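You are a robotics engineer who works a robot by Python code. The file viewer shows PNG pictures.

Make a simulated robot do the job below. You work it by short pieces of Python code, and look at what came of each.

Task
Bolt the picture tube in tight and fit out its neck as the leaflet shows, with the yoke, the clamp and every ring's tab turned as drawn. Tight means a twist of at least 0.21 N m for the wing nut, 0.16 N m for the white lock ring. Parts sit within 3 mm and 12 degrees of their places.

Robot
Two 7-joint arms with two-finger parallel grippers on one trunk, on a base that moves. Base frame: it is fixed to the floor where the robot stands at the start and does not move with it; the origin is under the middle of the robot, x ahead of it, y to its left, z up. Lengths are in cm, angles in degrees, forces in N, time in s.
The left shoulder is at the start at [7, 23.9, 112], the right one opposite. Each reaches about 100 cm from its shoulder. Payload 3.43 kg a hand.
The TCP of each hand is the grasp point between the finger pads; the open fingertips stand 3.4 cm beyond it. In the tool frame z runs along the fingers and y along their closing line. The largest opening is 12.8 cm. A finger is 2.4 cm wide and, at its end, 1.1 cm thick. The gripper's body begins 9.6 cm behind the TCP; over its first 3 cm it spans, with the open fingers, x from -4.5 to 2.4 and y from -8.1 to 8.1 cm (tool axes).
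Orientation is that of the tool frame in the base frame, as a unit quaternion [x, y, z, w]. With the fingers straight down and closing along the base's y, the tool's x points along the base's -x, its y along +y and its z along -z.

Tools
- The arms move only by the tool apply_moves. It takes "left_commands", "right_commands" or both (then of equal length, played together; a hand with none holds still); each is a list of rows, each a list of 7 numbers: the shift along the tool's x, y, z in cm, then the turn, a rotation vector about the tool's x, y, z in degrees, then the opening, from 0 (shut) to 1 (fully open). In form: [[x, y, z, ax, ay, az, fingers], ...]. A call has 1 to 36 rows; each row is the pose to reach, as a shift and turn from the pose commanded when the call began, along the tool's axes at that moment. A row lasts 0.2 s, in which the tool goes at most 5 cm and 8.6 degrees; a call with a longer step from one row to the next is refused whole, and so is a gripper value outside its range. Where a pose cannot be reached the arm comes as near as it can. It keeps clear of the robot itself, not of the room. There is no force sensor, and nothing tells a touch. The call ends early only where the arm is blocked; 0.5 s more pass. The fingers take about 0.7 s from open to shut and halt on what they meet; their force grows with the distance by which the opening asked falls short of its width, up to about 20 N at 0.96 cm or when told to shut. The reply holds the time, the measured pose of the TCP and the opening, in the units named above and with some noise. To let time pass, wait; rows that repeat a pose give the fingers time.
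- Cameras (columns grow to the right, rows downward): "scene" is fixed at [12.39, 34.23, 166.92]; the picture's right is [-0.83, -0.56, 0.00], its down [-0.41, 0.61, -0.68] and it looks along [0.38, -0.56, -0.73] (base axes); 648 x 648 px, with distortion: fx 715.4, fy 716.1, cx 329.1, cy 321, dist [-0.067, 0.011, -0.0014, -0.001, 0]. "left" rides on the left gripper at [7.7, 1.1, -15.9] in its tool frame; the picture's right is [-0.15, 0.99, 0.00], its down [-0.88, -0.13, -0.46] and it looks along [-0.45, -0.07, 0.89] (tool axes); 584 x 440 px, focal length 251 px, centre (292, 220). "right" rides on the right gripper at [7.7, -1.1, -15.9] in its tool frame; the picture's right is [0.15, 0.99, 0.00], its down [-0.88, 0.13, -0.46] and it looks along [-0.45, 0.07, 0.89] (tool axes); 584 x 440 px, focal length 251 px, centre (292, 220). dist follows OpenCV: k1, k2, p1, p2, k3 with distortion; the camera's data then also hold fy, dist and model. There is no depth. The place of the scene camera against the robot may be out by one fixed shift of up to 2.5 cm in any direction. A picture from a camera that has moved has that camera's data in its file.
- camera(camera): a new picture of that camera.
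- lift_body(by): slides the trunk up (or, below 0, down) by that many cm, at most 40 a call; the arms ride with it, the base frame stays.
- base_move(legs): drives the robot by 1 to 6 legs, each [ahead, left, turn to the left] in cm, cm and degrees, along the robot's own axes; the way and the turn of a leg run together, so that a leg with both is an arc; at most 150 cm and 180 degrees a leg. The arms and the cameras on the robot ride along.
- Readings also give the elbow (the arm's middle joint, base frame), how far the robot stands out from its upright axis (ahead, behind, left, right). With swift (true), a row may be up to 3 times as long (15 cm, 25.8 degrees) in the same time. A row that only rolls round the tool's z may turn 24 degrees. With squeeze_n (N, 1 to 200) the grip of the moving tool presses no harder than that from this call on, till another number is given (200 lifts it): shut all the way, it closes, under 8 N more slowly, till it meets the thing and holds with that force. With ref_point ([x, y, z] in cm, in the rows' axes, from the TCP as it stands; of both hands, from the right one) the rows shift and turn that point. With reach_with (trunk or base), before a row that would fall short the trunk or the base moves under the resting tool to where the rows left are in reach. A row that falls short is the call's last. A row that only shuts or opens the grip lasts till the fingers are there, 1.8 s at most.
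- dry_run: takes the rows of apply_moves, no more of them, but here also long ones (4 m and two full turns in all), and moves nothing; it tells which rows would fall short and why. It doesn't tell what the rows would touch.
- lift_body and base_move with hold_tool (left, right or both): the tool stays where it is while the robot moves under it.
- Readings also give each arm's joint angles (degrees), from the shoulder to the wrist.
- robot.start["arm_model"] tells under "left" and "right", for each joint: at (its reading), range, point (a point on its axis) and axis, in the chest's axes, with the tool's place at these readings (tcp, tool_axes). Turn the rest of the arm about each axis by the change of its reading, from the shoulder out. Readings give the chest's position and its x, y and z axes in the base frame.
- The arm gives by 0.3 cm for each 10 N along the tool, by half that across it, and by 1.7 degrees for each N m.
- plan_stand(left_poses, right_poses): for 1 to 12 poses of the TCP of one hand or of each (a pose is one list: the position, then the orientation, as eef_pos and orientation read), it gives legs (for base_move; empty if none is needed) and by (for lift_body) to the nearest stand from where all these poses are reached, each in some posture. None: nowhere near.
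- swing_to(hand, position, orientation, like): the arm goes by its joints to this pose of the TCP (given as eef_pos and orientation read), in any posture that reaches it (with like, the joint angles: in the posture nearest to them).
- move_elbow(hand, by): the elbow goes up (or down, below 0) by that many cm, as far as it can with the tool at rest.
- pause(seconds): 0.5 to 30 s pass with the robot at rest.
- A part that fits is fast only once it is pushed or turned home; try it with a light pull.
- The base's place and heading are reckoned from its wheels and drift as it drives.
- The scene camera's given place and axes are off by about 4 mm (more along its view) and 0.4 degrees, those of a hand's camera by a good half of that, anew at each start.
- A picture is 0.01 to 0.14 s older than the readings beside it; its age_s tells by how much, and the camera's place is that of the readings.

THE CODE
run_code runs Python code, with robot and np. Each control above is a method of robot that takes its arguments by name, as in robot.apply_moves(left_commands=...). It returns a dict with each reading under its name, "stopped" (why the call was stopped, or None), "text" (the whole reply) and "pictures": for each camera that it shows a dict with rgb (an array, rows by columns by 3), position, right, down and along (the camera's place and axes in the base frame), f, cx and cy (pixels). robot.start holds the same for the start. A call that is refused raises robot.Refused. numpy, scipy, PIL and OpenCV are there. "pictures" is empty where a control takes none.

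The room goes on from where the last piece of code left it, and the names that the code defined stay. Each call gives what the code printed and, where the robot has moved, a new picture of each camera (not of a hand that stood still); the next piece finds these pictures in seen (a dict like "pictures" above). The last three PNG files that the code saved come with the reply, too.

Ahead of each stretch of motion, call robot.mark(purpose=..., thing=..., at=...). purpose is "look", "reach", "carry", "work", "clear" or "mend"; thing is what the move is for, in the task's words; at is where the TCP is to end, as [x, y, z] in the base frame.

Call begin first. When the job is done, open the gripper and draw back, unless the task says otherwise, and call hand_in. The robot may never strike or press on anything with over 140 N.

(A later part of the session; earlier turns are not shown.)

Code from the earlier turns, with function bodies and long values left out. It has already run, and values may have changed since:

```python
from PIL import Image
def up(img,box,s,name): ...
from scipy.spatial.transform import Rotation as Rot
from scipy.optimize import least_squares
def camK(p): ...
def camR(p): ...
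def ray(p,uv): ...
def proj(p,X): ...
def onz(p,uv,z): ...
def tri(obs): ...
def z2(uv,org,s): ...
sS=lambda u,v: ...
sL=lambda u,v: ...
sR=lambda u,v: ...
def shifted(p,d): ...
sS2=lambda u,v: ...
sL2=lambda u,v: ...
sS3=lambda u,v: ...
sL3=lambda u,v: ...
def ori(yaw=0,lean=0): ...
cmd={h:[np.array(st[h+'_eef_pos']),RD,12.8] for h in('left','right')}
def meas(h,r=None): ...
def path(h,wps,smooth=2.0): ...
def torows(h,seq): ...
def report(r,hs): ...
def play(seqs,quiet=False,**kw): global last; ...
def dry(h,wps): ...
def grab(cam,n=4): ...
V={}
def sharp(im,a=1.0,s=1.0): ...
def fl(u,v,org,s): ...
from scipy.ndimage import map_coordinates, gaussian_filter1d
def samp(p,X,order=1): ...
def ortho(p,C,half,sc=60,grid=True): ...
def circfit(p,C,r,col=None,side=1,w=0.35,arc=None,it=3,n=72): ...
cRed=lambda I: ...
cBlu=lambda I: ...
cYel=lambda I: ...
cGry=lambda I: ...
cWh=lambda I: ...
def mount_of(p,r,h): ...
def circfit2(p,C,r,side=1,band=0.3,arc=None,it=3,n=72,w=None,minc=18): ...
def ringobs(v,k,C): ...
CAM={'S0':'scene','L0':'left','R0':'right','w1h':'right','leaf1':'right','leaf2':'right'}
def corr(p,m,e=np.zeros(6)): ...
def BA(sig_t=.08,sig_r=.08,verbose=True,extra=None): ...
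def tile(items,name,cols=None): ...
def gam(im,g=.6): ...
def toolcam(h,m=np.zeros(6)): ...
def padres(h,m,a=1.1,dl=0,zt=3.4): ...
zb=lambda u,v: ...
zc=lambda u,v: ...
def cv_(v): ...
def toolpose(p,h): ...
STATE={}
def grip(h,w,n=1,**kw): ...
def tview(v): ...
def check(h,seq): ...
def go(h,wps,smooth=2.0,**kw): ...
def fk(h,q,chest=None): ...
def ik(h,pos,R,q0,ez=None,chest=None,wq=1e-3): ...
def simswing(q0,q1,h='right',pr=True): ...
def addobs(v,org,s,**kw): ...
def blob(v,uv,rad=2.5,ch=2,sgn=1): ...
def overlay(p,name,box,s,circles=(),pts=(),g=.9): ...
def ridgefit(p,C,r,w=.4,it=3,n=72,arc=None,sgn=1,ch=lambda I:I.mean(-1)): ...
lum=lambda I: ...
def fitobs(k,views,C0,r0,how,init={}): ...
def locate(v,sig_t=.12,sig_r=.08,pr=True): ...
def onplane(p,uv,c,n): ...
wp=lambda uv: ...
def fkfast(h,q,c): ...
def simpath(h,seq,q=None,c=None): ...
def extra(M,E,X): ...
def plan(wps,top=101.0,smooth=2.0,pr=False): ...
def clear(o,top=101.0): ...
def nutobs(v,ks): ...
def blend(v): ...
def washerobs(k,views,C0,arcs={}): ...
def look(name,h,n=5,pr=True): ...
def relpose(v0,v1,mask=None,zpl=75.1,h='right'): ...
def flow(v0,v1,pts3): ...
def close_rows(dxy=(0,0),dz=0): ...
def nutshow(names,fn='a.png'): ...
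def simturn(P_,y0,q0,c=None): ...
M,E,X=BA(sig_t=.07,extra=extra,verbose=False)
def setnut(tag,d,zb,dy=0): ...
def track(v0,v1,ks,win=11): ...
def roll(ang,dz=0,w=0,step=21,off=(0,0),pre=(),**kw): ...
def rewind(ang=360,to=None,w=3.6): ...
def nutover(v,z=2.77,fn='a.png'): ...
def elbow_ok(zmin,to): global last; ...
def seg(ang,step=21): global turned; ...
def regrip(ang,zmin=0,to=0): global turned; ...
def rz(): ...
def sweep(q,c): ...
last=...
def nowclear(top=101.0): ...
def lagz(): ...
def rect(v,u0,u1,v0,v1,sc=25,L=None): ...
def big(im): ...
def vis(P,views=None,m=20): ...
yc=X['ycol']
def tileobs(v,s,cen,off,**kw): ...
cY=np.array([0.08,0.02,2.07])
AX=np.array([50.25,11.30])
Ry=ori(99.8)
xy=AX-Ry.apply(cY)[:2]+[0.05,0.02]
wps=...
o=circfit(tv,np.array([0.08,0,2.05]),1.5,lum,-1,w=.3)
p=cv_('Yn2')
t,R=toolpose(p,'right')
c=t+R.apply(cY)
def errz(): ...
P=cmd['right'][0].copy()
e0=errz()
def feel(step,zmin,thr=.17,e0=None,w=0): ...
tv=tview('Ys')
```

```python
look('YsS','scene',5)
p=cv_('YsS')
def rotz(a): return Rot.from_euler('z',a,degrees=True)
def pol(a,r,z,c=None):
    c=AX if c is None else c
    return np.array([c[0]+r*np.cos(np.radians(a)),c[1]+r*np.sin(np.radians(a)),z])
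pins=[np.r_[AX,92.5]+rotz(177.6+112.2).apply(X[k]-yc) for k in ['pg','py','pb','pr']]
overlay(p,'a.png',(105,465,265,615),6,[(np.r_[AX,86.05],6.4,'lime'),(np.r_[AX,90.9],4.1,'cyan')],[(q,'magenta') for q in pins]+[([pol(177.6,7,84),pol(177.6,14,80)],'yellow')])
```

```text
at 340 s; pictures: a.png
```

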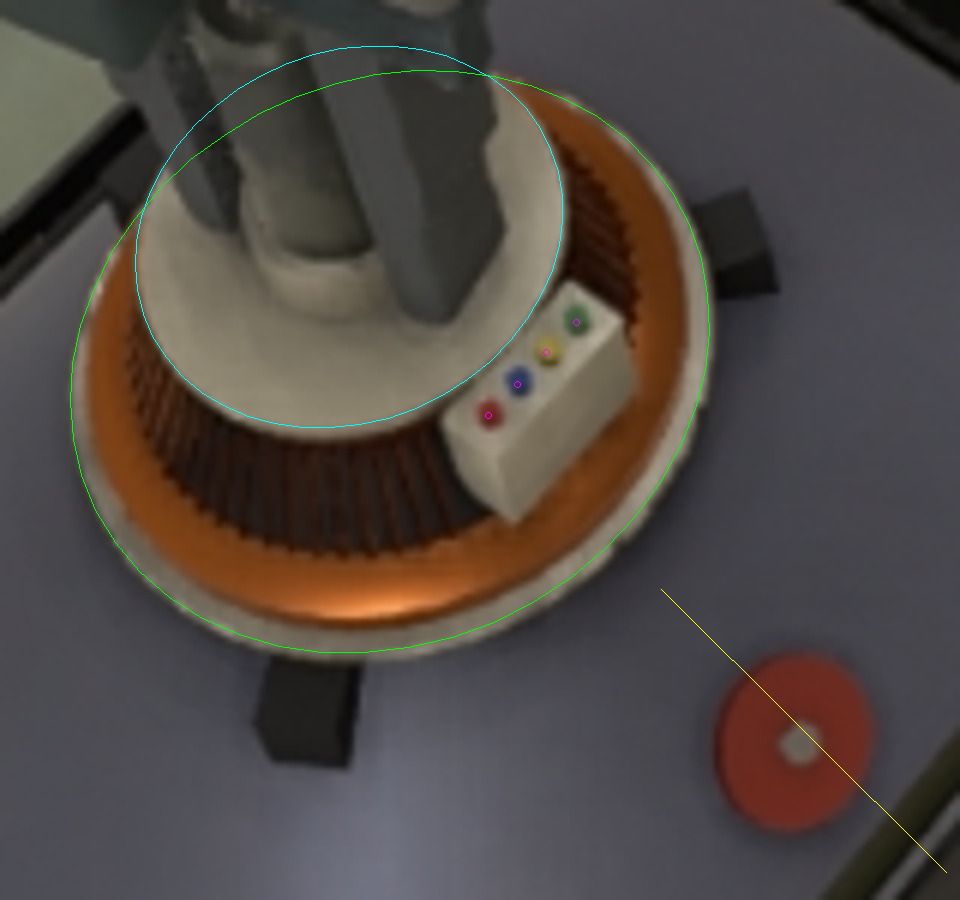

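```python
ims=[]
for v in ['Yh','FRh','FRl','NRl','NRh']:
    ims.append(ortho(cv_(v),[X['clamp'][0]+.5,X['clamp'][1],68.9],3.6,52))
Image.fromarray(np.hstack(ims)).save('a.png')
print(X['clamp'])
p=cv_('Yh');q=onz(p,z2((308,697),(220,120),6),68.9);d=q-X['clamp'];print(d,np.degrees(np.arctan2(d[1],d[0])))
```

```text
[ 42.4  -15.89  68.9 ]
[ 2.72 -0.15 -0.  ] -3.106469820925908
at 340 s; pictures: a.png
```

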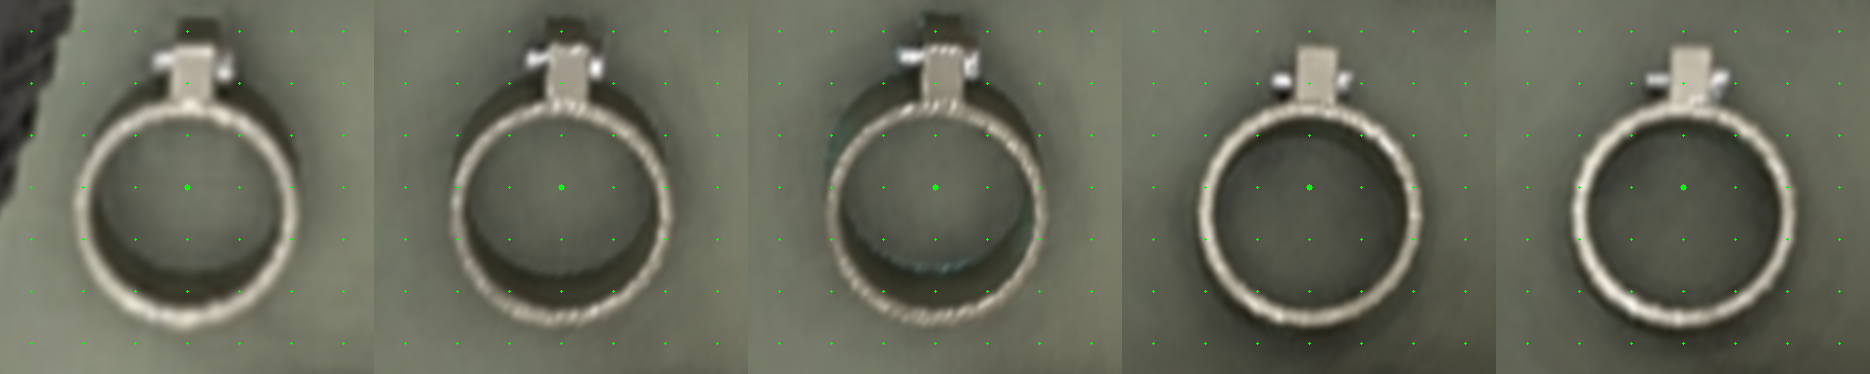

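```python
P0=cmd['right'][0].copy();R0=cmd['right'][1];dx=R0.apply([1,0,0])
robot.mark(purpose='clear',thing='yoke',at=list(P0+[0,0,4]+dx*5))
play({'right':[(P0+[0,0,.4],R0,0),(P0+[0,0,.4],R0,5.4)]})
cc=X['clamp']
wps=[(P0+[0,0,3.6],R0,5.4,2.5),(P0+[0,0,4.2]+dx*6,R0,5.4,3.5),([46,-8,95],ori(135),5.5,4.5),([cc[0],cc[1],80],ori(175),5.6,4.5),([cc[0]+.05,cc[1]+.05,74.3],ori(177.4),5.6,2.8)]
plan(wps,smooth=1.5)
seq=path('right',wps,1.5)
print(np.round([np.r_[s[0],s[1].inv().apply(np.r_[AX,101]-s[0])] for s in seq[:8]],1))
check('right',seq)
robot.mark(purpose='reach',thing='clamp',at=[cc[0],cc[1],71.7])
play({'right':seq})
look('Ch','right',5);look('S12','scene',5)
fitobs('clamp',['Ch'],X['clamp'],2.0,'ridge')
t,R=locate('Ch');print('clamp - tool',X['clamp']-t)
```

```text
right pos [50.21 11.36 94.6 ] err [-0.12 -0.09  0.3 ] rot err [-0.41  0.05  0.18] w 5.45 J [82.2, 20.2, -112.9, 107.5, 74.2, -68.5, -8.1] elb [47.51, -19.57, 131.59]
t 341.1 stopped None
rows 17 min clearance upper/fore/hand [26.1 11.7  1.4] Jmin [  71.   20. -137.  100.   52.  -69.  -94.] Jmax [  87.   47. -112.  121.   77.  -38.   -9.] end [  71.   43. -137.  100.   52.  -38.  -94.] [ 38. -35. 126.]
[[ 50.3  11.5  95.1   0.1   0.1  -5.9]
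 [ 50.4  10.9  96.9  -0.4   0.1  -4.1]
 [ 50.8   8.6  97.8  -2.7   0.1  -3.2]
 [ 51.    5.5  97.9  -5.9  -0.5  -3.1]
 [ 50.2   2.5  97.4  -8.3  -2.8  -3.6]
 [ 49.   -0.3  96.8 -10.   -6.   -4.2]
 [ 47.9  -3.2  96.1 -11.   -9.8  -4.9]
 [ 46.8  -6.   95.4 -11.1 -13.8  -5.6]]
right pos [ 42.26 -16.23  74.46] err [-0.19 -0.39  0.16] rot err [-0.01 -0.23 -0.04] w 5.59 J [62.6, 48.0, -122.3, 101.1, 51.0, -46.3, -102.2] elb [33.58, -37.7, 122.82]
t 345.4 stopped None
Ch tool [ 42.19 -16.24  74.51] -cmd [-0.26 -0.4   0.21] rot-cmd [-0.02 -0.15 -0.06] w 5.59
clamp Ch [ 42.21 -15.81  68.9 ] r 2.02 e 0.008
Ch tool [ 42.34 -16.32  74.45] -cmd [-0.1  -0.48  0.15] E [ 0.09 -0.15 -0.01  0.02  0.01  0.  ] {'clamp': [0.0, -0.0]}
clamp - tool [ 0.05  0.43 -5.55]
at 345 s; pictures: scene, right
```

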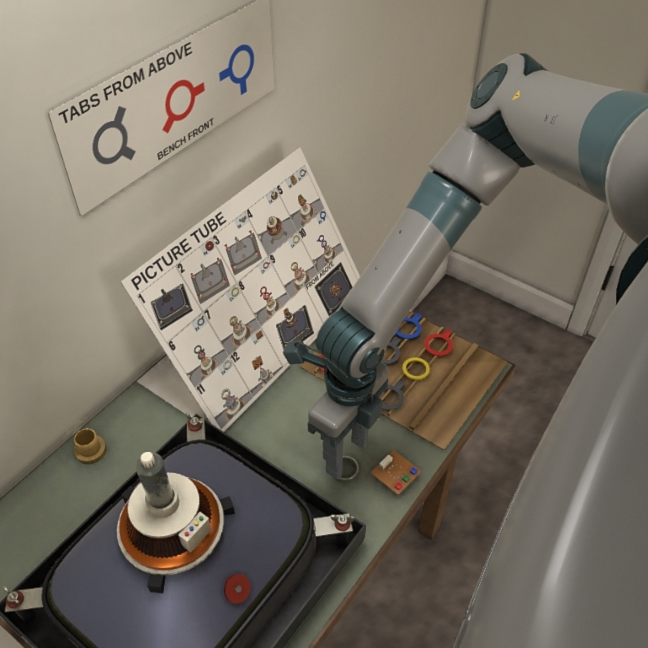

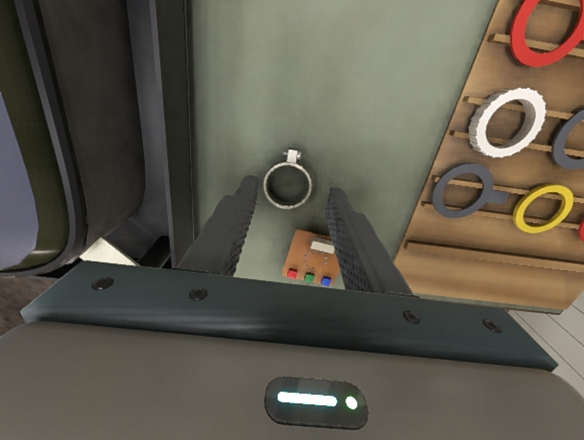

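```python
P=cmd['right'][0]+[0.0,0.22,0];P[2]=71.58
go('right',[(P,cmd['right'][1],5.6,1.6)])
look('Cl','right',4)
fitobs('clamp',['Cl'],X['clamp'],2.0,'ridge')
t,R=locate('Cl');print('clamp - tool',X['clamp']-t)
```

```text
right pos [ 42.48 -15.57  71.9 ] err [0.03 0.05 0.32] rot err [-0.01 -0.23  0.08] w 5.59 J [60.0, 45.6, -122.0, 97.0, 50.4, -44.3, -102.2] elb [33.76, -36.39, 121.19]
t 346.7 stopped None
Cl tool [ 42.43 -15.69  71.9 ] -cmd [-0.02 -0.07  0.32] rot-cmd [-0.02 -0.29 -0.01] w 5.59
clamp Cl [ 42.41 -15.78  68.9 ] r 2.02 e 0.010
Cl tool [ 42.42 -15.8   71.91] -cmd [-0.03 -0.17  0.33] E [ 0.1   0.02  0.   -0.    0.01  0.  ] {'clamp': [0.0, 0.0]}
clamp - tool [-0.02 -0.1  -3.01]
at 347 s; pictures: scene, right
```

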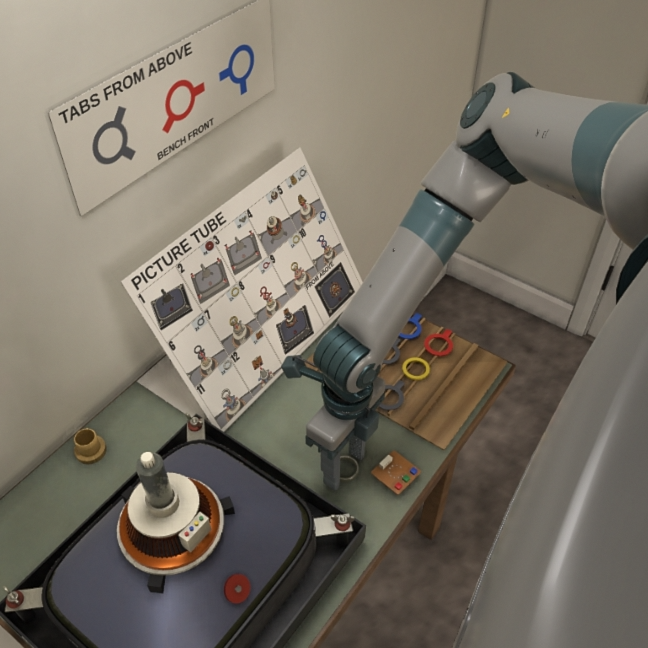

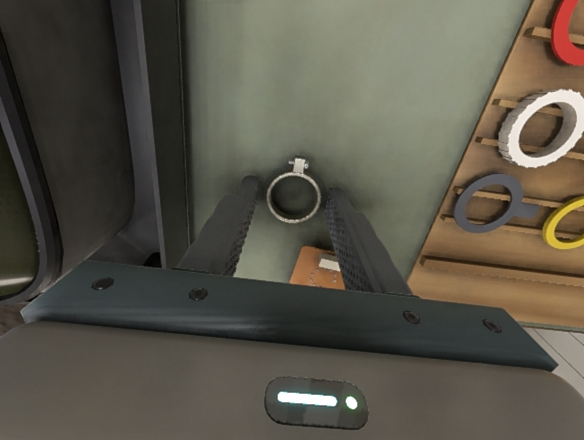

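```python
play({'right':close_rows((0,-0.03),0.15)})
look('Cg','right',5)
tv=tview('Cg');t,R=toolpose(cv_('Cg'),'right')
zC=t[2]-68.9
o=ridgefit(tv,np.array([0,0,zC]),2.0);print(o)
overlay(tv,'a.png',(250,145,340,235),10,[(o[0],1.88,'red'),(o[0],2.14,'red')],[([o[0]+[2.2,0,0],o[0]+[3.4,0,0]],'cyan')])
```

```text
right pos [ 42.42 -15.69  71.66] err [-0.03 -0.04  0.23] rot err [-0.01 -0.23  0.08] w 4.21 J [59.8, 45.4, -122.1, 96.6, 50.6, -44.1, -102.4] elb [33.75, -36.28, 121.23]
t 347.8 stopped None
Cg tool [ 42.33 -15.71  71.72] -cmd [-0.12 -0.06  0.29] rot-cmd [-0.05 -0.16  0.11] w 4.21
(array([-0.03,  0.  ,  2.82]), np.float64(2.011895839448622), np.float64(0.009545808147179757))
at 348 s; pictures: scene, right, a.png
```

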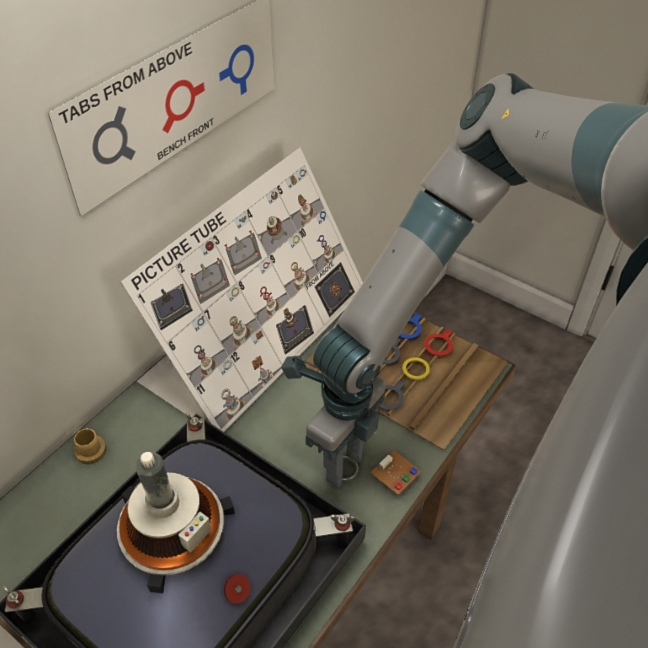

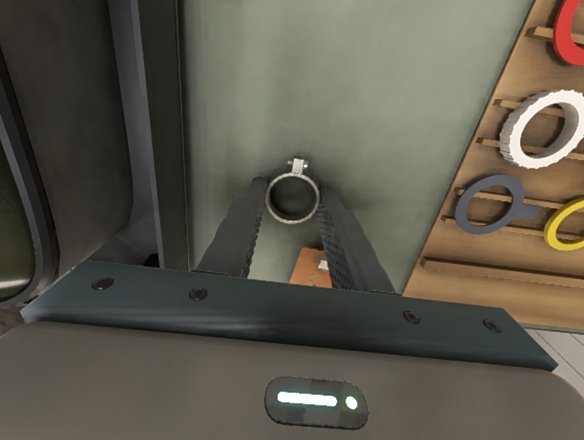

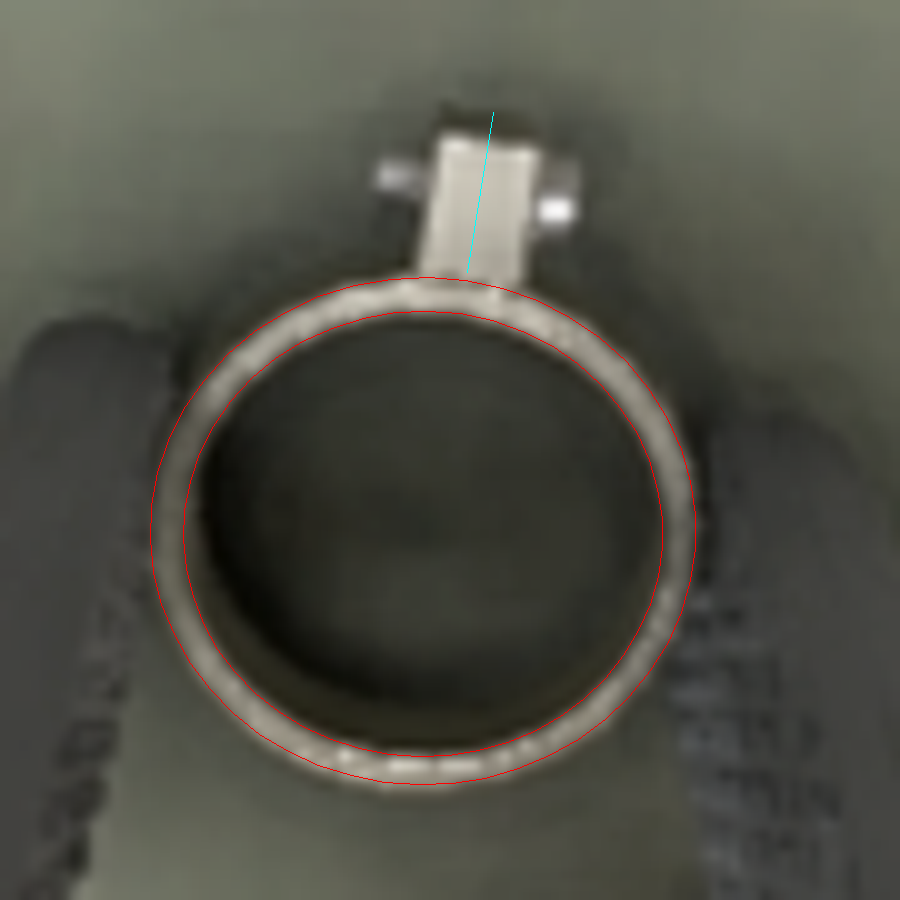

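```python
cC=np.array([-0.03,0.0,2.82])
robot.mark(purpose='carry',thing='clamp',at=[50.25,11.3,94.6])
P0=cmd['right'][0].copy();Rc=ori(87.6);xy=AX-Rc.apply(cC)[:2]+[0.07,0.07]
wps=[(P0+[0,0,4],None,0,2.8),([44,-13,92],ori(145),0,4.5),([48,-2,105.5],ori(108),0,4.5),([xy[0],xy[1],107],Rc,0,4.2),([xy[0],xy[1],103.7],Rc,0,2)]
seq=path('right',wps,1.5)
print(np.round([np.r_[s[0],np.linalg.norm(s[0][:2]-AX),s[0][2]-3.62] for s in seq[-9:]],1))
plan(wps,smooth=1.5);check('right',seq)
play({'right':seq})
look('Cn','right',5)
p=cv_('Cn');t,R=toolpose(p,'right');c=t+R.apply(cC)
print(ridgefit(tview('Cn'),cC,2.0))
overlay(p,'a.png',(235,115,355,240),7,[(c,1.88,'red'),(X['ntop'],.62,'cyan'),(np.r_[AX,99.6],1.45,'cyan'),(np.r_[AX,90.9],4.1,'lime'),(np.r_[AX,86.05],6.4,'lime'),(np.r_[AX,92.5],1.82,'yellow')])
```

```text
[[ 46.1  -7.2  99.2  18.9  95.5]
 [ 47.   -4.9 102.   16.5  98.3]
 [ 47.8  -2.4 104.5  13.9 100.9]
 [ 48.5   1.  105.8  10.5 102.2]
 [ 49.2   5.  106.3   6.4 102.7]
 [ 49.9   9.  106.7   2.3 103.1]
 [ 50.3  11.1 106.    0.2 102.4]
 [ 50.3  11.3 104.4   0.1 100.8]
 [ 50.3  11.3 103.7   0.1 100.1]]
rows 17 min clearance upper/fore/hand [29.4 20.3  1.5] Jmin [  60.   24. -122.   97.   52.  -84. -103.] Jmax [ 84.  55. -96. 125.  81. -44.   2.] end [ 81.  24. -98. 113.  78. -83.   2.] [ 47. -22. 132.]
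right pos [ 50.03  11.25 103.88] err [-0.29 -0.09  0.18] rot err [-0.17 -0.32 -0.19] w 4.21 J [82.0, 23.9, -97.5, 113.8, 78.4, -83.3, 3.6] elb [47.14, -22.24, 132.44]
t 352.1 stopped None
Cn tool [ 50.04  11.3  103.89] -cmd [-0.27 -0.04  0.19] rot-cmd [-0.17 -0.25 -0.02] w 4.21
(array([-0.03,  0.04,  2.82]), np.float64(2.0155988770417004), np.float64(0.013587946825359687))
at 352 s; pictures: scene, right, a.png
```

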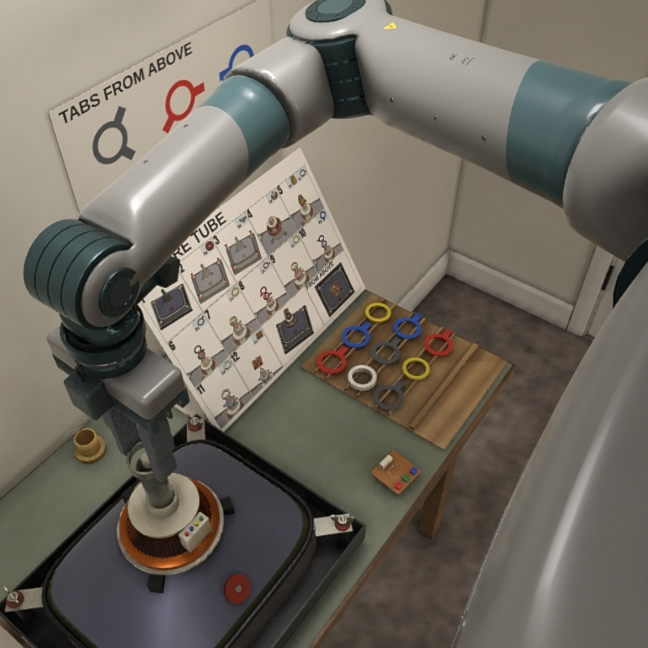

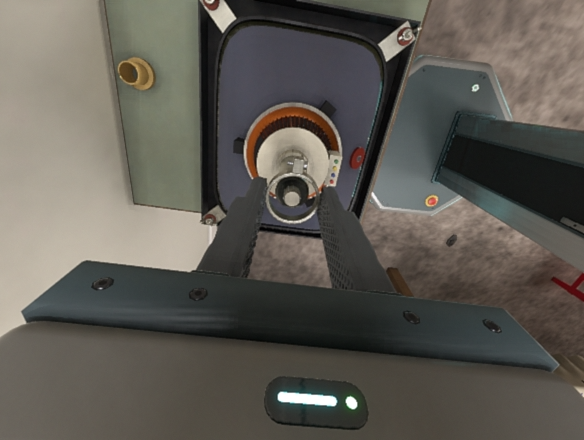

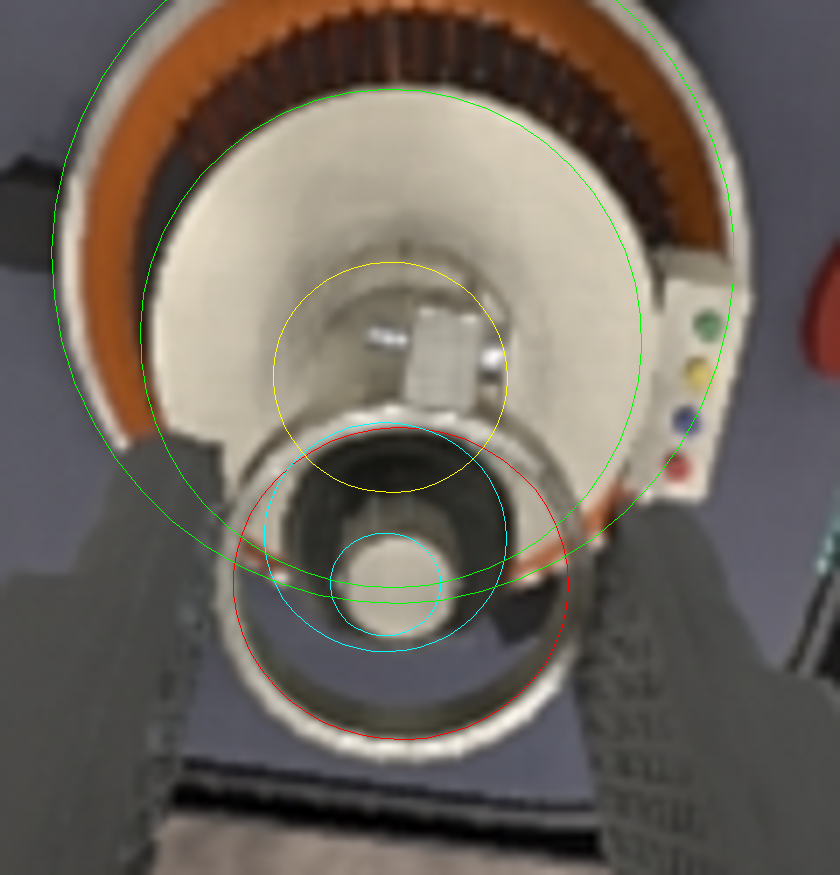

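```python
def edgepts(p,C,r,col,side,th,w=.3):
    U=np.c_[np.cos(th),np.sin(th),0*th];s=np.linspace(-w,w,41)
    I=samp(p,C+U[:,None,:]*(r+s)[None,:,None],3);g=-side*gaussian_filter1d(col(I),2.0,axis=1,order=1)
    j=np.argmax(g[:,2:-2],1)+2;ii=np.arange(len(j));a,b,c=g[ii,j-1],g[ii,j],g[ii,j+1];d=np.clip(.5*(a-c)/(a-2*b+c-1e-9),-1,1)
    return C+U*(r+s[j]+d*(s[1]-s[0]))[:,None],b
blue=lambda I:I[...,2]
def yokefit(v,pr=True,arc=95):
    """axis of the neck (base frame, as this view's pose has it) from the yoke's disc and rim"""
    p=cv_(v);t,R=toolpose(p,'right');a0=np.degrees(np.arctan2(*(p['position'][:2]-AX)[::-1]));out={}
    for name,z,r,col in (('disc',90.9,4.1,blue),('rim',86.05,6.4,lum)):
        a=a0+np.arange(-arc,arc+1,3.);a=a[np.abs((a-177.6+180)%360-180)>30];C=np.r_[AX,z]
        q=R.inv().apply(C+r*np.c_[np.cos(np.radians(a)),np.sin(np.radians(a)),0*a]-t)
        tv=tview(v);u=proj(tv,q);w_=STATE[v][3]
        e0=proj(tv,np.array([1.2,-w_/2-.7,3.4]));e1=proj(tv,np.array([1.2,w_/2+.7,3.4]))
        keep=~(((np.abs(u[:,0]-e0[0])<16)&(u[:,1]>e0[1]-4))|((np.abs(u[:,0]-e1[0])<16)&(u[:,1]>e1[1]-4)));a=a[keep]
        for it in range(3):
            Ed,b=edgepts(p,C,r,col,1,np.radians(a),.4 if it==0 else .25);ok=b>.4*np.percentile(b,70)
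            f=least_squares(lambda x:np.linalg.norm(Ed[ok,:2]-x[:2],axis=1)-x[2],[C[0],C[1],r],loss='cauchy',f_scale=.025);C[:2]=f.x[:2];r=f.x[2]
        out[name]=C.copy()
        if pr:print(v,name,C[:2]-AX,'r %.2f e %.3f n %d'%(r,np.median(np.abs(f.fun)),ok.sum()))
    return out
def pinfit(v,pr=True):
    o=circfit(cv_(v),np.r_[AX,101.0],.64,lum,1,w=.3)
    if pr:print(v,'pin',o[0][:2]-AX,'r %.2f e %.3f %.2f'%o[1:])
    return o[0]
for v in ['Ys','Cn']:
    o=yokefit(v);t,R=toolpose(cv_(v),'right');print('part',(t+R.apply(cY if v=='Ys' else cC))[:2]-AX)
pinfit('Cn');pinfit('Yn2');t,R=toolpose(cv_('Yn2'),'right');print((t+R.apply(cY))[:2]-AX)
```

```text
Ys disc [-0.17 -0.05] r 4.10 e 0.008 n 57
Ys rim [-0.19  0.01] r 6.43 e 0.008 n 59
part [-0.19 -0.01]
Cn disc [-0.22 -0.03] r 4.15 e 0.007 n 54
Cn rim [-0.23  0.01] r 6.46 e 0.008 n 54
part [-0.19  0.02]
Cn pin [-0.17  0.03] r 0.61 e 0.008 1.00
Yn2 pin [-0.02  0.09] r 0.61 e 0.012 1.00
[0.04 0.08]
at 352 s; pictures: none, as the robot has not moved
```

```python
P=cmd['right'][0]+[-0.04,0,0];P[2]=96.35
go('right',[(P,cmd['right'][1],0,2.0)])
def partoff(v,c,pr=True):
    o=yokefit(v,pr);t,R=toolpose(cv_(v),'right');q=t+R.apply(c)
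    d=(.65*o['disc']+.35*o['rim'])[:2]-q[:2];print(v,'need shift',d,'part z',q[2].round(2));return d
look('Cn2','right',4)
cC=ridgefit(tview('Cn2'),cC,2.0,arc=[(-80,80)])[0];print(cC)
d=partoff('Cn2',np.array([-0.03,0.02,2.82]))
tile([(V['Cn2']['rgb'],(235,115,355,240),7)],'a.png')
```

```text
right pos [50.37 11.32 96.53] err [ 0.09 -0.02  0.18] rot err [-0.17 -0.32 -0.19] w 4.21 J [75.7, 23.1, -100.8, 109.3, 71.3, -79.4, 1.9] elb [46.16, -21.58, 127.85]
t 353.8 stopped None
Cn2 tool [50.36 11.33 96.48] -cmd [ 0.08 -0.01  0.13] rot-cmd [-0.16 -0.35 -0.12] w 4.21
[-0.01  0.04  2.82]
Cn2 disc [-0.02 -0.08] r 4.07 e 0.005 n 47
Cn2 rim [-0.02  0.03] r 6.43 e 0.007 n 55
Cn2 need shift [-0.13 -0.09] part z 93.66
at 354 s; pictures: scene, right, a.png
```

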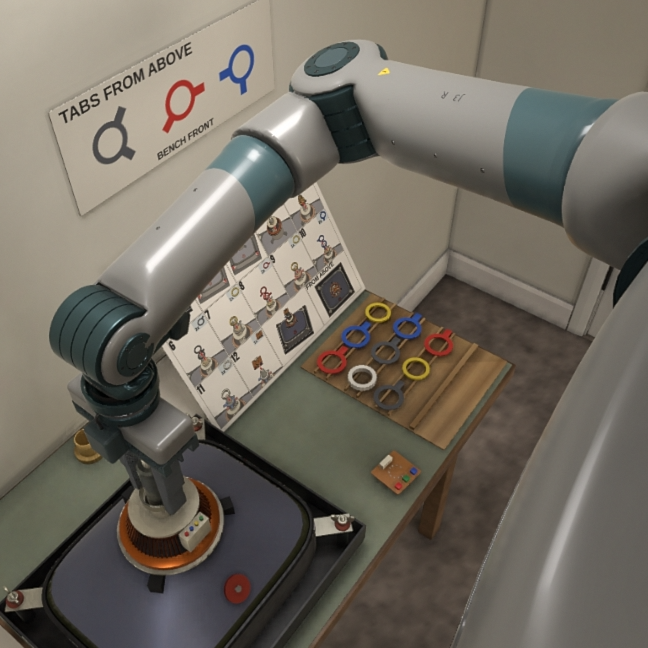

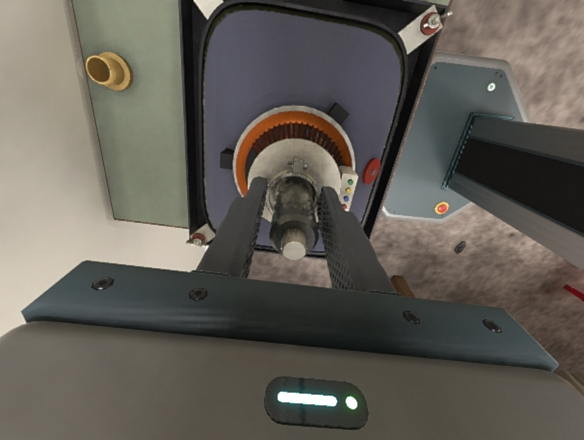

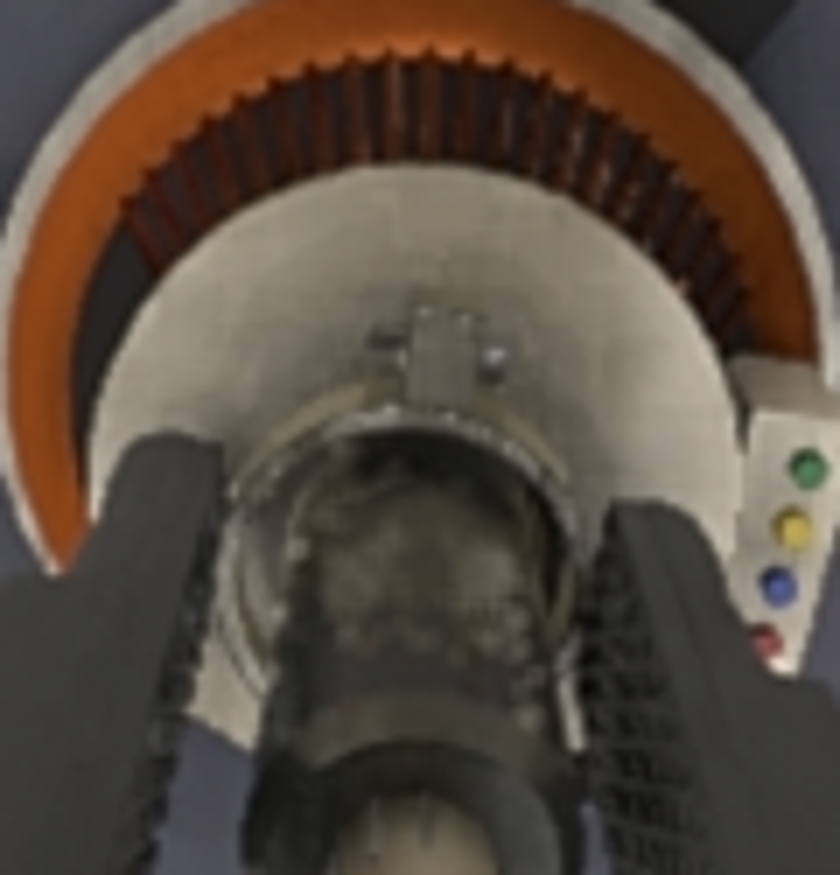

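```python
cC=np.array([-0.03,0.02,2.82])
p0,R0,_=cmd['right']
P=p0+[-0.09,-0.05,-0.2]
play({'right':[(P,R0,0),(P-[0,0,.3],R0,0),(P-[0,0,.6],R0,0)]})
look('Cn3','right',4)
d=partoff('Cn3',cC)
tile([(V['Cn3']['rgb'],(235,115,355,240),7)],'a.png')
```

```text
right pos [50.26 11.34 95.72] err [0.07 0.05 0.17] rot err [-0.17 -0.32 -0.19] w 4.21 J [74.9, 23.0, -101.2, 109.1, 70.4, -79.0, 2.0] elb [45.88, -21.54, 127.4]
t 355.2 stopped None
Cn3 tool [50.22 11.34 95.69] -cmd [0.03 0.05 0.14] rot-cmd [-0.14 -0.31 -0.19] w 4.21
Cn3 disc [ 0.03 -0.02] r 4.08 e 0.007 n 45
Cn3 rim [0.03 0.09] r 6.45 e 0.006 n 54
Cn3 need shift [ 0.06 -0.05] part z 92.87
at 355 s; pictures: scene, right, a.png
```

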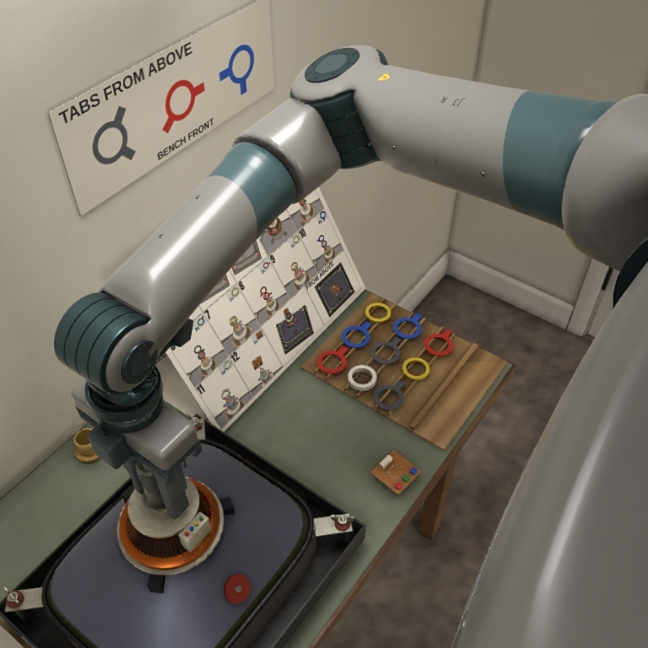

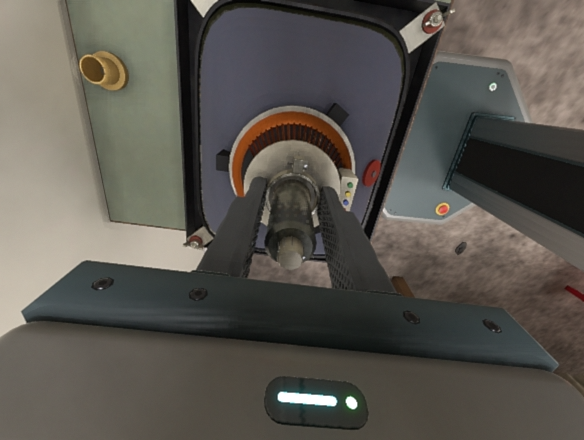

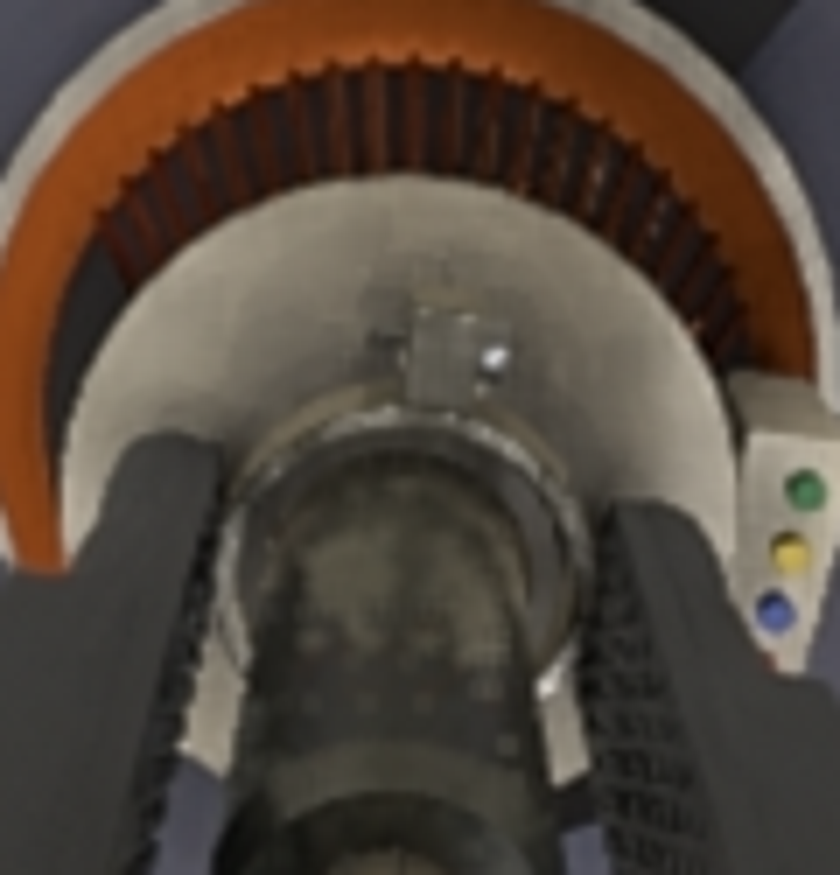

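```python
P=cmd['right'][0].copy();P[2]=94.45;P[0]+=.03
go('right',[(P,cmd['right'][1],0,.55)],1)
print(feel(.25,93.9,.17,.18))
look('Cs','right',4);look('CsS','scene',4)
d=partoff('Cs',cC)
tile([(V['Cs']['rgb'],(235,115,355,240),6),(V['CsS']['rgb'],(115,455,215,555),7.5)],'a.png')
```

```text
right pos [50.13 11.28 94.8 ] err [-0.09 -0.01  0.35] rot err [-0.17 -0.32 -0.19] w 4.21 J [74.0, 23.0, -101.6, 108.5, 69.4, -78.3, 1.7] elb [45.96, -21.53, 126.42]
t 356.3 stopped None
z [50.14 11.29 94.78] err [-0.08 -0.    0.58] rot [-0.2 -0.2 -0. ] w 4.2
True
Cs tool [50.1  11.25 94.71] -cmd [-0.12 -0.04  0.51] rot-cmd [-0.12 -0.17 -0.12] w 4.2
Cs disc [-0.1  -0.02] r 4.10 e 0.008 n 53
Cs rim [-0.1   0.07] r 6.44 e 0.007 n 54
Cs need shift [0.06 0.03] part z 91.89
at 357 s; pictures: scene, right, a.png
```

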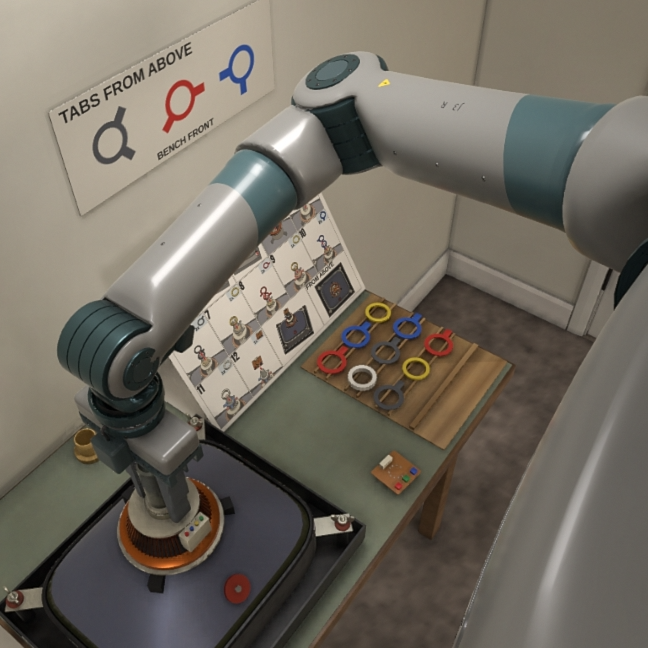

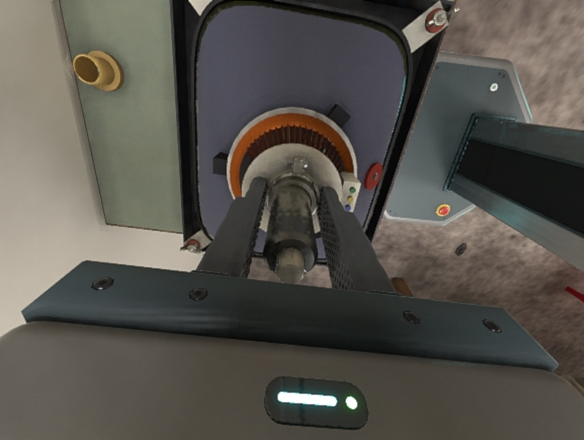

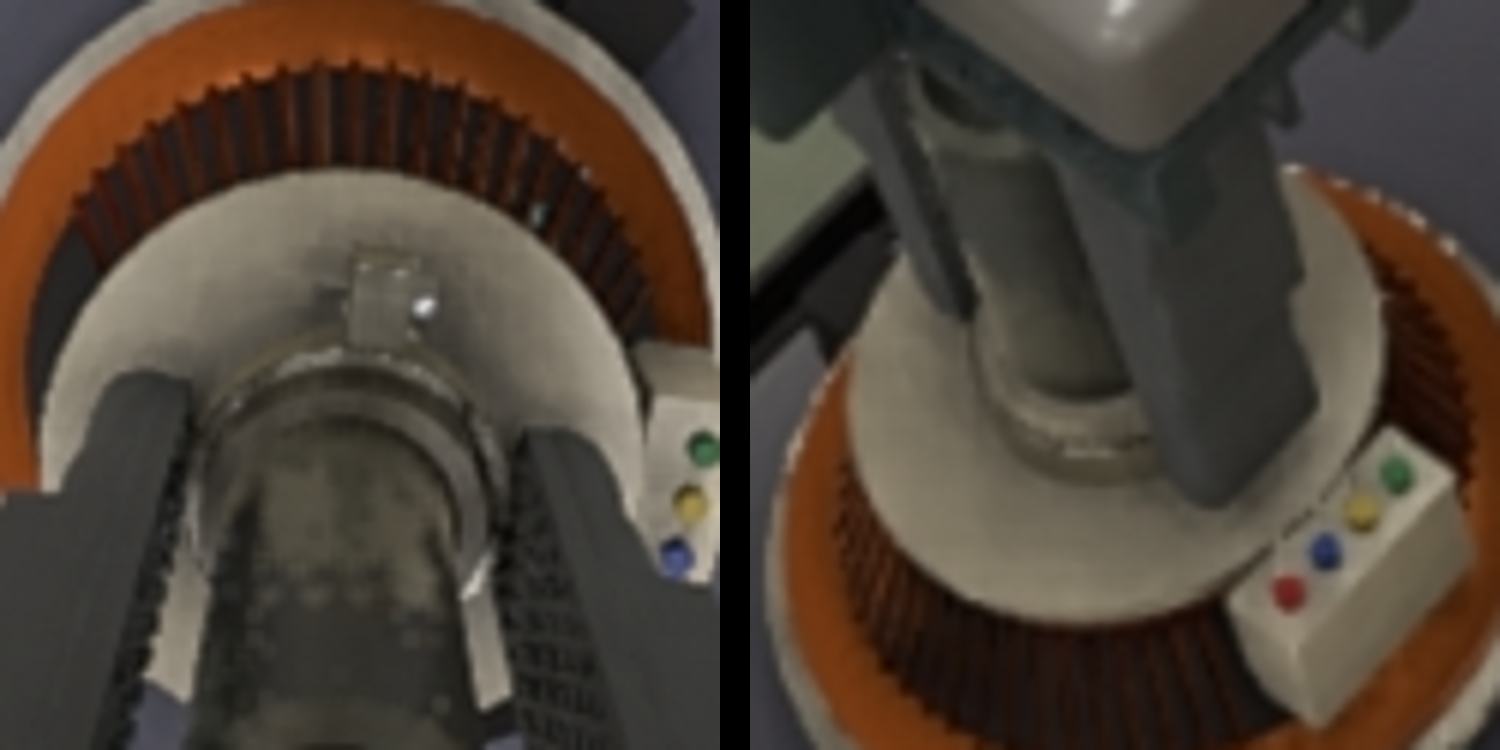

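```python
b=X['btop'];print(b)
print(vis(b,[v for v in V if CAM.get(v)=='right']))
ims=[]
for v,s in [('FRt',6),('FRl',9),('FLn2',9),('S12',12)]:
    p=cv_(v);u=proj(p,b-[0,0,2]);h=300/s
    ims.append(overlay(p,None,(max(u[0]-h,0),max(u[1]-h,0),max(u[0]-h,0)+2*h,max(u[1]-h,0)+2*h),s,[(b,1.49,'red'),(b,1.7,'red'),([b[0],b[1],68.7],1.7,'cyan'),([b[0],b[1],68.7],2.4,'cyan'),([b[0],b[1],68.1],2.4,'lime')]).resize((600,600)))
T=Image.new('RGB',(1200,1200))
for i,m in enumerate(ims):T.paste(m,(600*(i%2),600*(i//2)))
T.save('a.png')
p=cv_('Cn');print([onz(p,np.array(u,float),68.1) for u in [(103,5),(117,100),(134,205)]])
```

```text
[77.97  3.89 71.91]
[('FRh', 36, (165, 232)), ('FRl', 33, (155, 248)), ('FRd', 32, (147, 256)), ('FLn', 40, (498, 259)), ('FRt', 27, (107, 32)), ('Yn', 55, (140, 34)), ('Yn2', 53, (132, 29)), ('Cn', 55, (128, 73)), ('Cn2', 48, (99, 69)), ('Cn3', 48, (93, 69)), ('Cs', 47, (87, 68))]
[array([82.32, -5.31, 68.1 ]), array([82.9 ,  8.55, 68.1 ]), array([83.47, 29.82, 68.1 ])]
at 357 s; pictures: a.png
```

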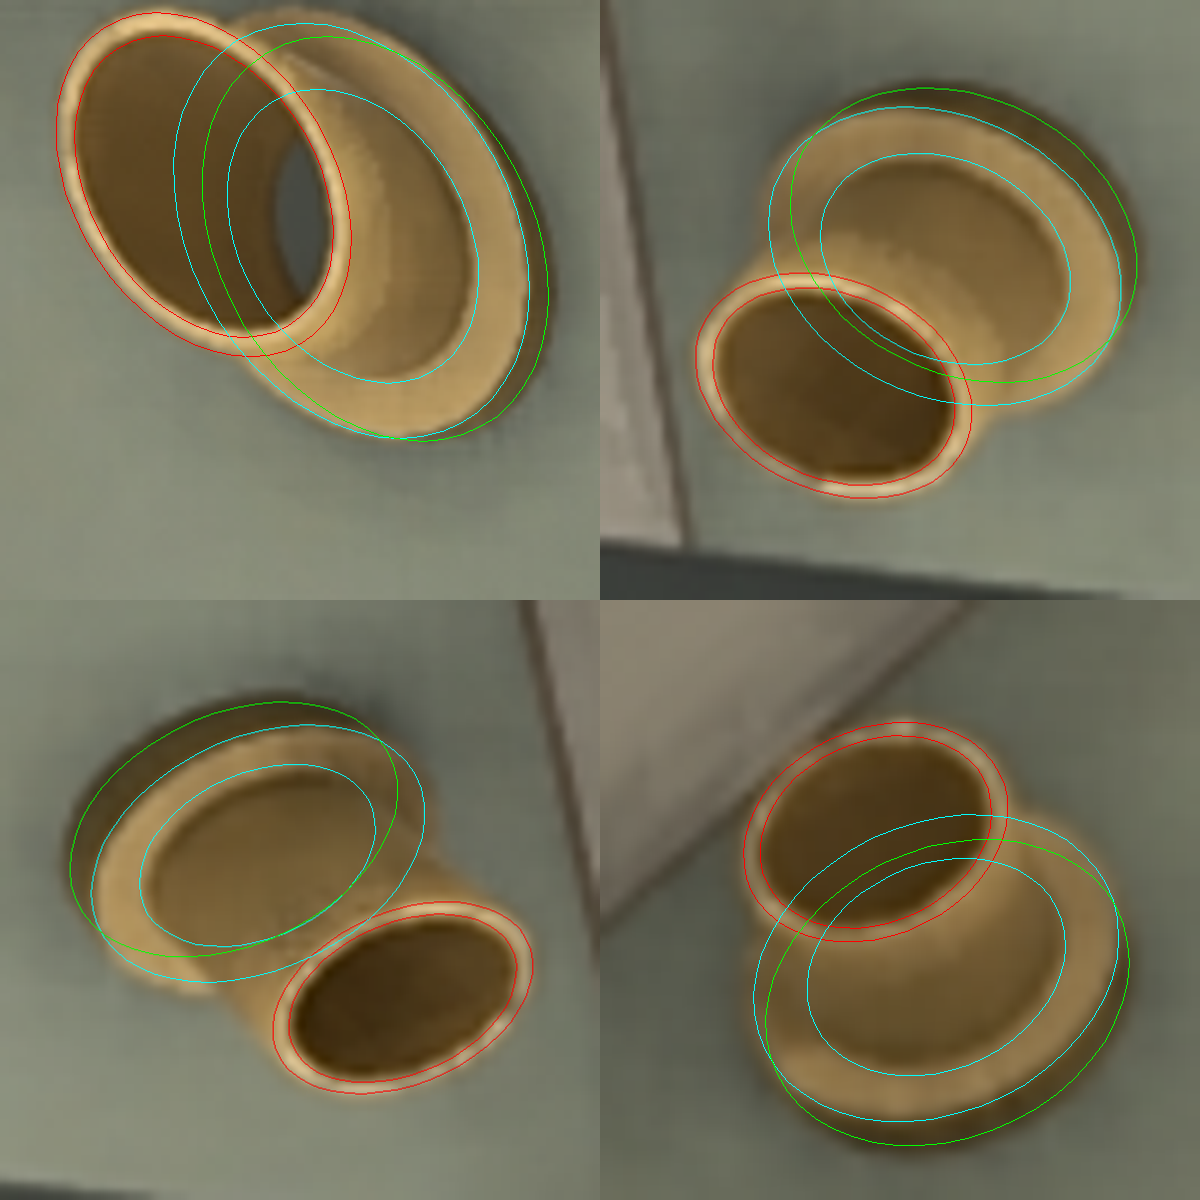

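```python
LEAN=28
def oril(yaw,a=LEAN): return ori(yaw)*Rot.from_euler('y',a,degrees=True)
Rh=oril(180);print(Rh.as_matrix().round(2))
Th=np.array([b[0],b[1],71.1])-Rh.apply([0,0,2.0]);print(Th)
P0=cmd['right'][0].copy()+[0,0,.35];R0=cmd['right'][1];dx=R0.apply([1,0,0])
wps=[(P0+[0,0,3.6],R0,5.6,2.5),(P0+[0,0,4.4]+dx*6.5,R0,5.6,3.5),([60,-1,98],oril(135,12),5.4,4.5),([Th[0]-1,Th[1],90],Rh,5.2,4.5)]
plan(wps,smooth=1.5)
seq=path('right',wps,1.5);check('right',seq)
print(np.round([np.r_[s[0],s[1].inv().apply(np.r_[AX,101]-s[0])] for s in seq],1))
o=simpath('right',seq)[-1]
c2=np.array(last['chest position'])-[0,0,12]
for z in (78,73):
    o2=simpath('right',[(np.r_[Th[:2],z],Rh,5)]*3,o[0],c2)[-1];print(o2[0].round(0),o2[1][3].round(1),clear(o2).round(1))
```

```text
[[ 0.88 -0.    0.47]
 [-0.   -1.   -0.  ]
 [ 0.47  0.   -0.88]]
[77.03  3.89 72.87]
rows 18 min clearance upper/fore/hand [24.1 11.6  1.5] Jmin [  74.   19. -116.   74.   54.  -80. -101.] Jmax [  83.   32. -100.  114.   73.  -48.    1.] end [  78.   19. -116.   74.   54.  -48. -101.] [ 47. -19. 129.]
[[ 50.2  11.3  95.   -0.   -0.   -6. ]
 [ 50.2  11.1  97.   -0.2  -0.   -4. ]
 [ 50.1   9.3  98.3  -2.   -0.   -2.7]
 [ 50.1   6.2  98.8  -5.1   0.   -2.3]
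 [ 50.9   4.3  98.8  -7.    0.4  -2.3]
 [ 52.4   3.4  98.7  -8.1   0.8  -2.7]
 [ 54.    2.5  98.6  -9.3   1.   -3.2]
 [ 55.5   1.6  98.4 -10.7   0.8  -3.9]
 [ 57.1   0.7  98.3 -12.1   0.3  -4.6]
 [ 58.6  -0.2  98.1 -13.5  -0.7  -5.4]
 [ 60.5  -0.6  97.7 -14.6  -1.5  -6.6]
 [ 62.8  -0.1  96.6 -15.3  -1.6  -8.6]
 [ 65.4   0.6  95.3 -15.9  -1.8 -10.8]
 [ 67.9   1.4  94.1 -16.6  -2.5 -13.3]
 [ 70.4   2.2  92.8 -17.1  -3.5 -15.9]
 [ 72.9   2.9  91.5 -17.5  -5.  -18.5]
 [ 75.2   3.6  90.4 -17.6  -6.7 -20.9]
 [ 76.    3.9  90.  -17.6  -7.4 -21.8]]
[  78.   18. -116.   72.   56.  -47. -103.] [ 47.4 -18.2 116.5] [18.5 11.2 15.3]
[  73.   16. -116.   65.   54.  -43. -104.] [ 46.9 -16.4 113.1] [16.1 11.1 15.7]
at 357 s; pictures: scene
```

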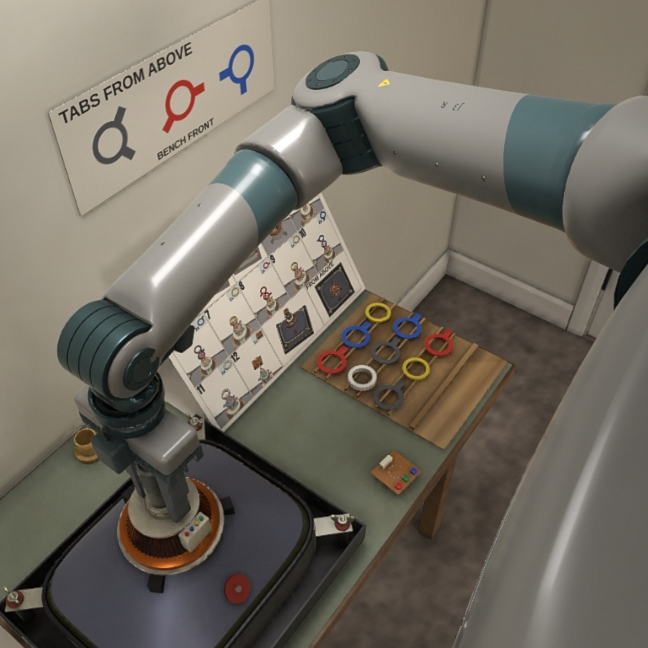

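```python
robot.mark(purpose='clear',thing='clamp',at=list(P0+[0,0,4.4]+dx*6.5))
play({'right':[(P0,R0,0),(P0,R0,5.6)]})
wps[-1]=([Th[0]+.05,Th[1]+.05,89.5],Rh,5.2,4.5)
robot.mark(purpose='reach',thing='brass holder',at=list(Th))
go('right',wps,1.5)
z0=meas('right')[0][2]
r=robot.lift_body(by=-12);last=r
for h in cmd: cmd[h][0]=cmd[h][0]-[0,0,12]
print(meas('right')[0]-cmd['right'][0],r['chest position']);nowclear()
look('Hh','right',5);look('S13','scene',6)
p=cv_('Hh')
overlay(p,'a.png',(245,140,345,230),9,[(b,1.49,'red'),(b,1.7,'red'),([b[0],b[1],68.9],2.5,'cyan')])
p=cv_('S13')
overlay(p,'b.png',(115,440,215,550),9,[(np.r_[AX,92.5],1.82,'yellow'),(np.r_[AX,91.9],2.14,'red'),(np.r_[AX,91.0],2.14,'red')],[([pol(-92.4,2.2,91.9),pol(-92.4,3.25,91.9)],'cyan')])
```

```text
right pos [50.18 11.17 94.81] err [-0.04 -0.12  0.26] rot err [-0.33 -0.16 -0.03] w 5.59 J [74.0, 22.9, -101.5, 108.1, 69.8, -78.4, 1.4] elb [45.96, -21.53, 126.42]
t 357.5 stopped None
right pos [76.96  3.87 89.77] err [-0.12 -0.07  0.27] rot err [-0.28 -0.13  0.17] w 5.25 J [78.1, 18.5, -116.2, 72.7, 53.9, -47.3, -101.8] elb [47.5, -18.42, 128.51]
t 361.7 stopped None
[-0.1  -0.04  0.23] [0.37, 16.31, 126.68]
clear [18.6 10.8 15.1] elb [47.58, -18.62, 116.88] chest z 126.68
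Hh tool [76.89  3.84 77.69] -cmd [-0.19 -0.1   0.19] rot-cmd [-0.06 -0.33 -0.01] w 5.25
at 364 s; pictures: scene, right, left, a.png, b.png
```

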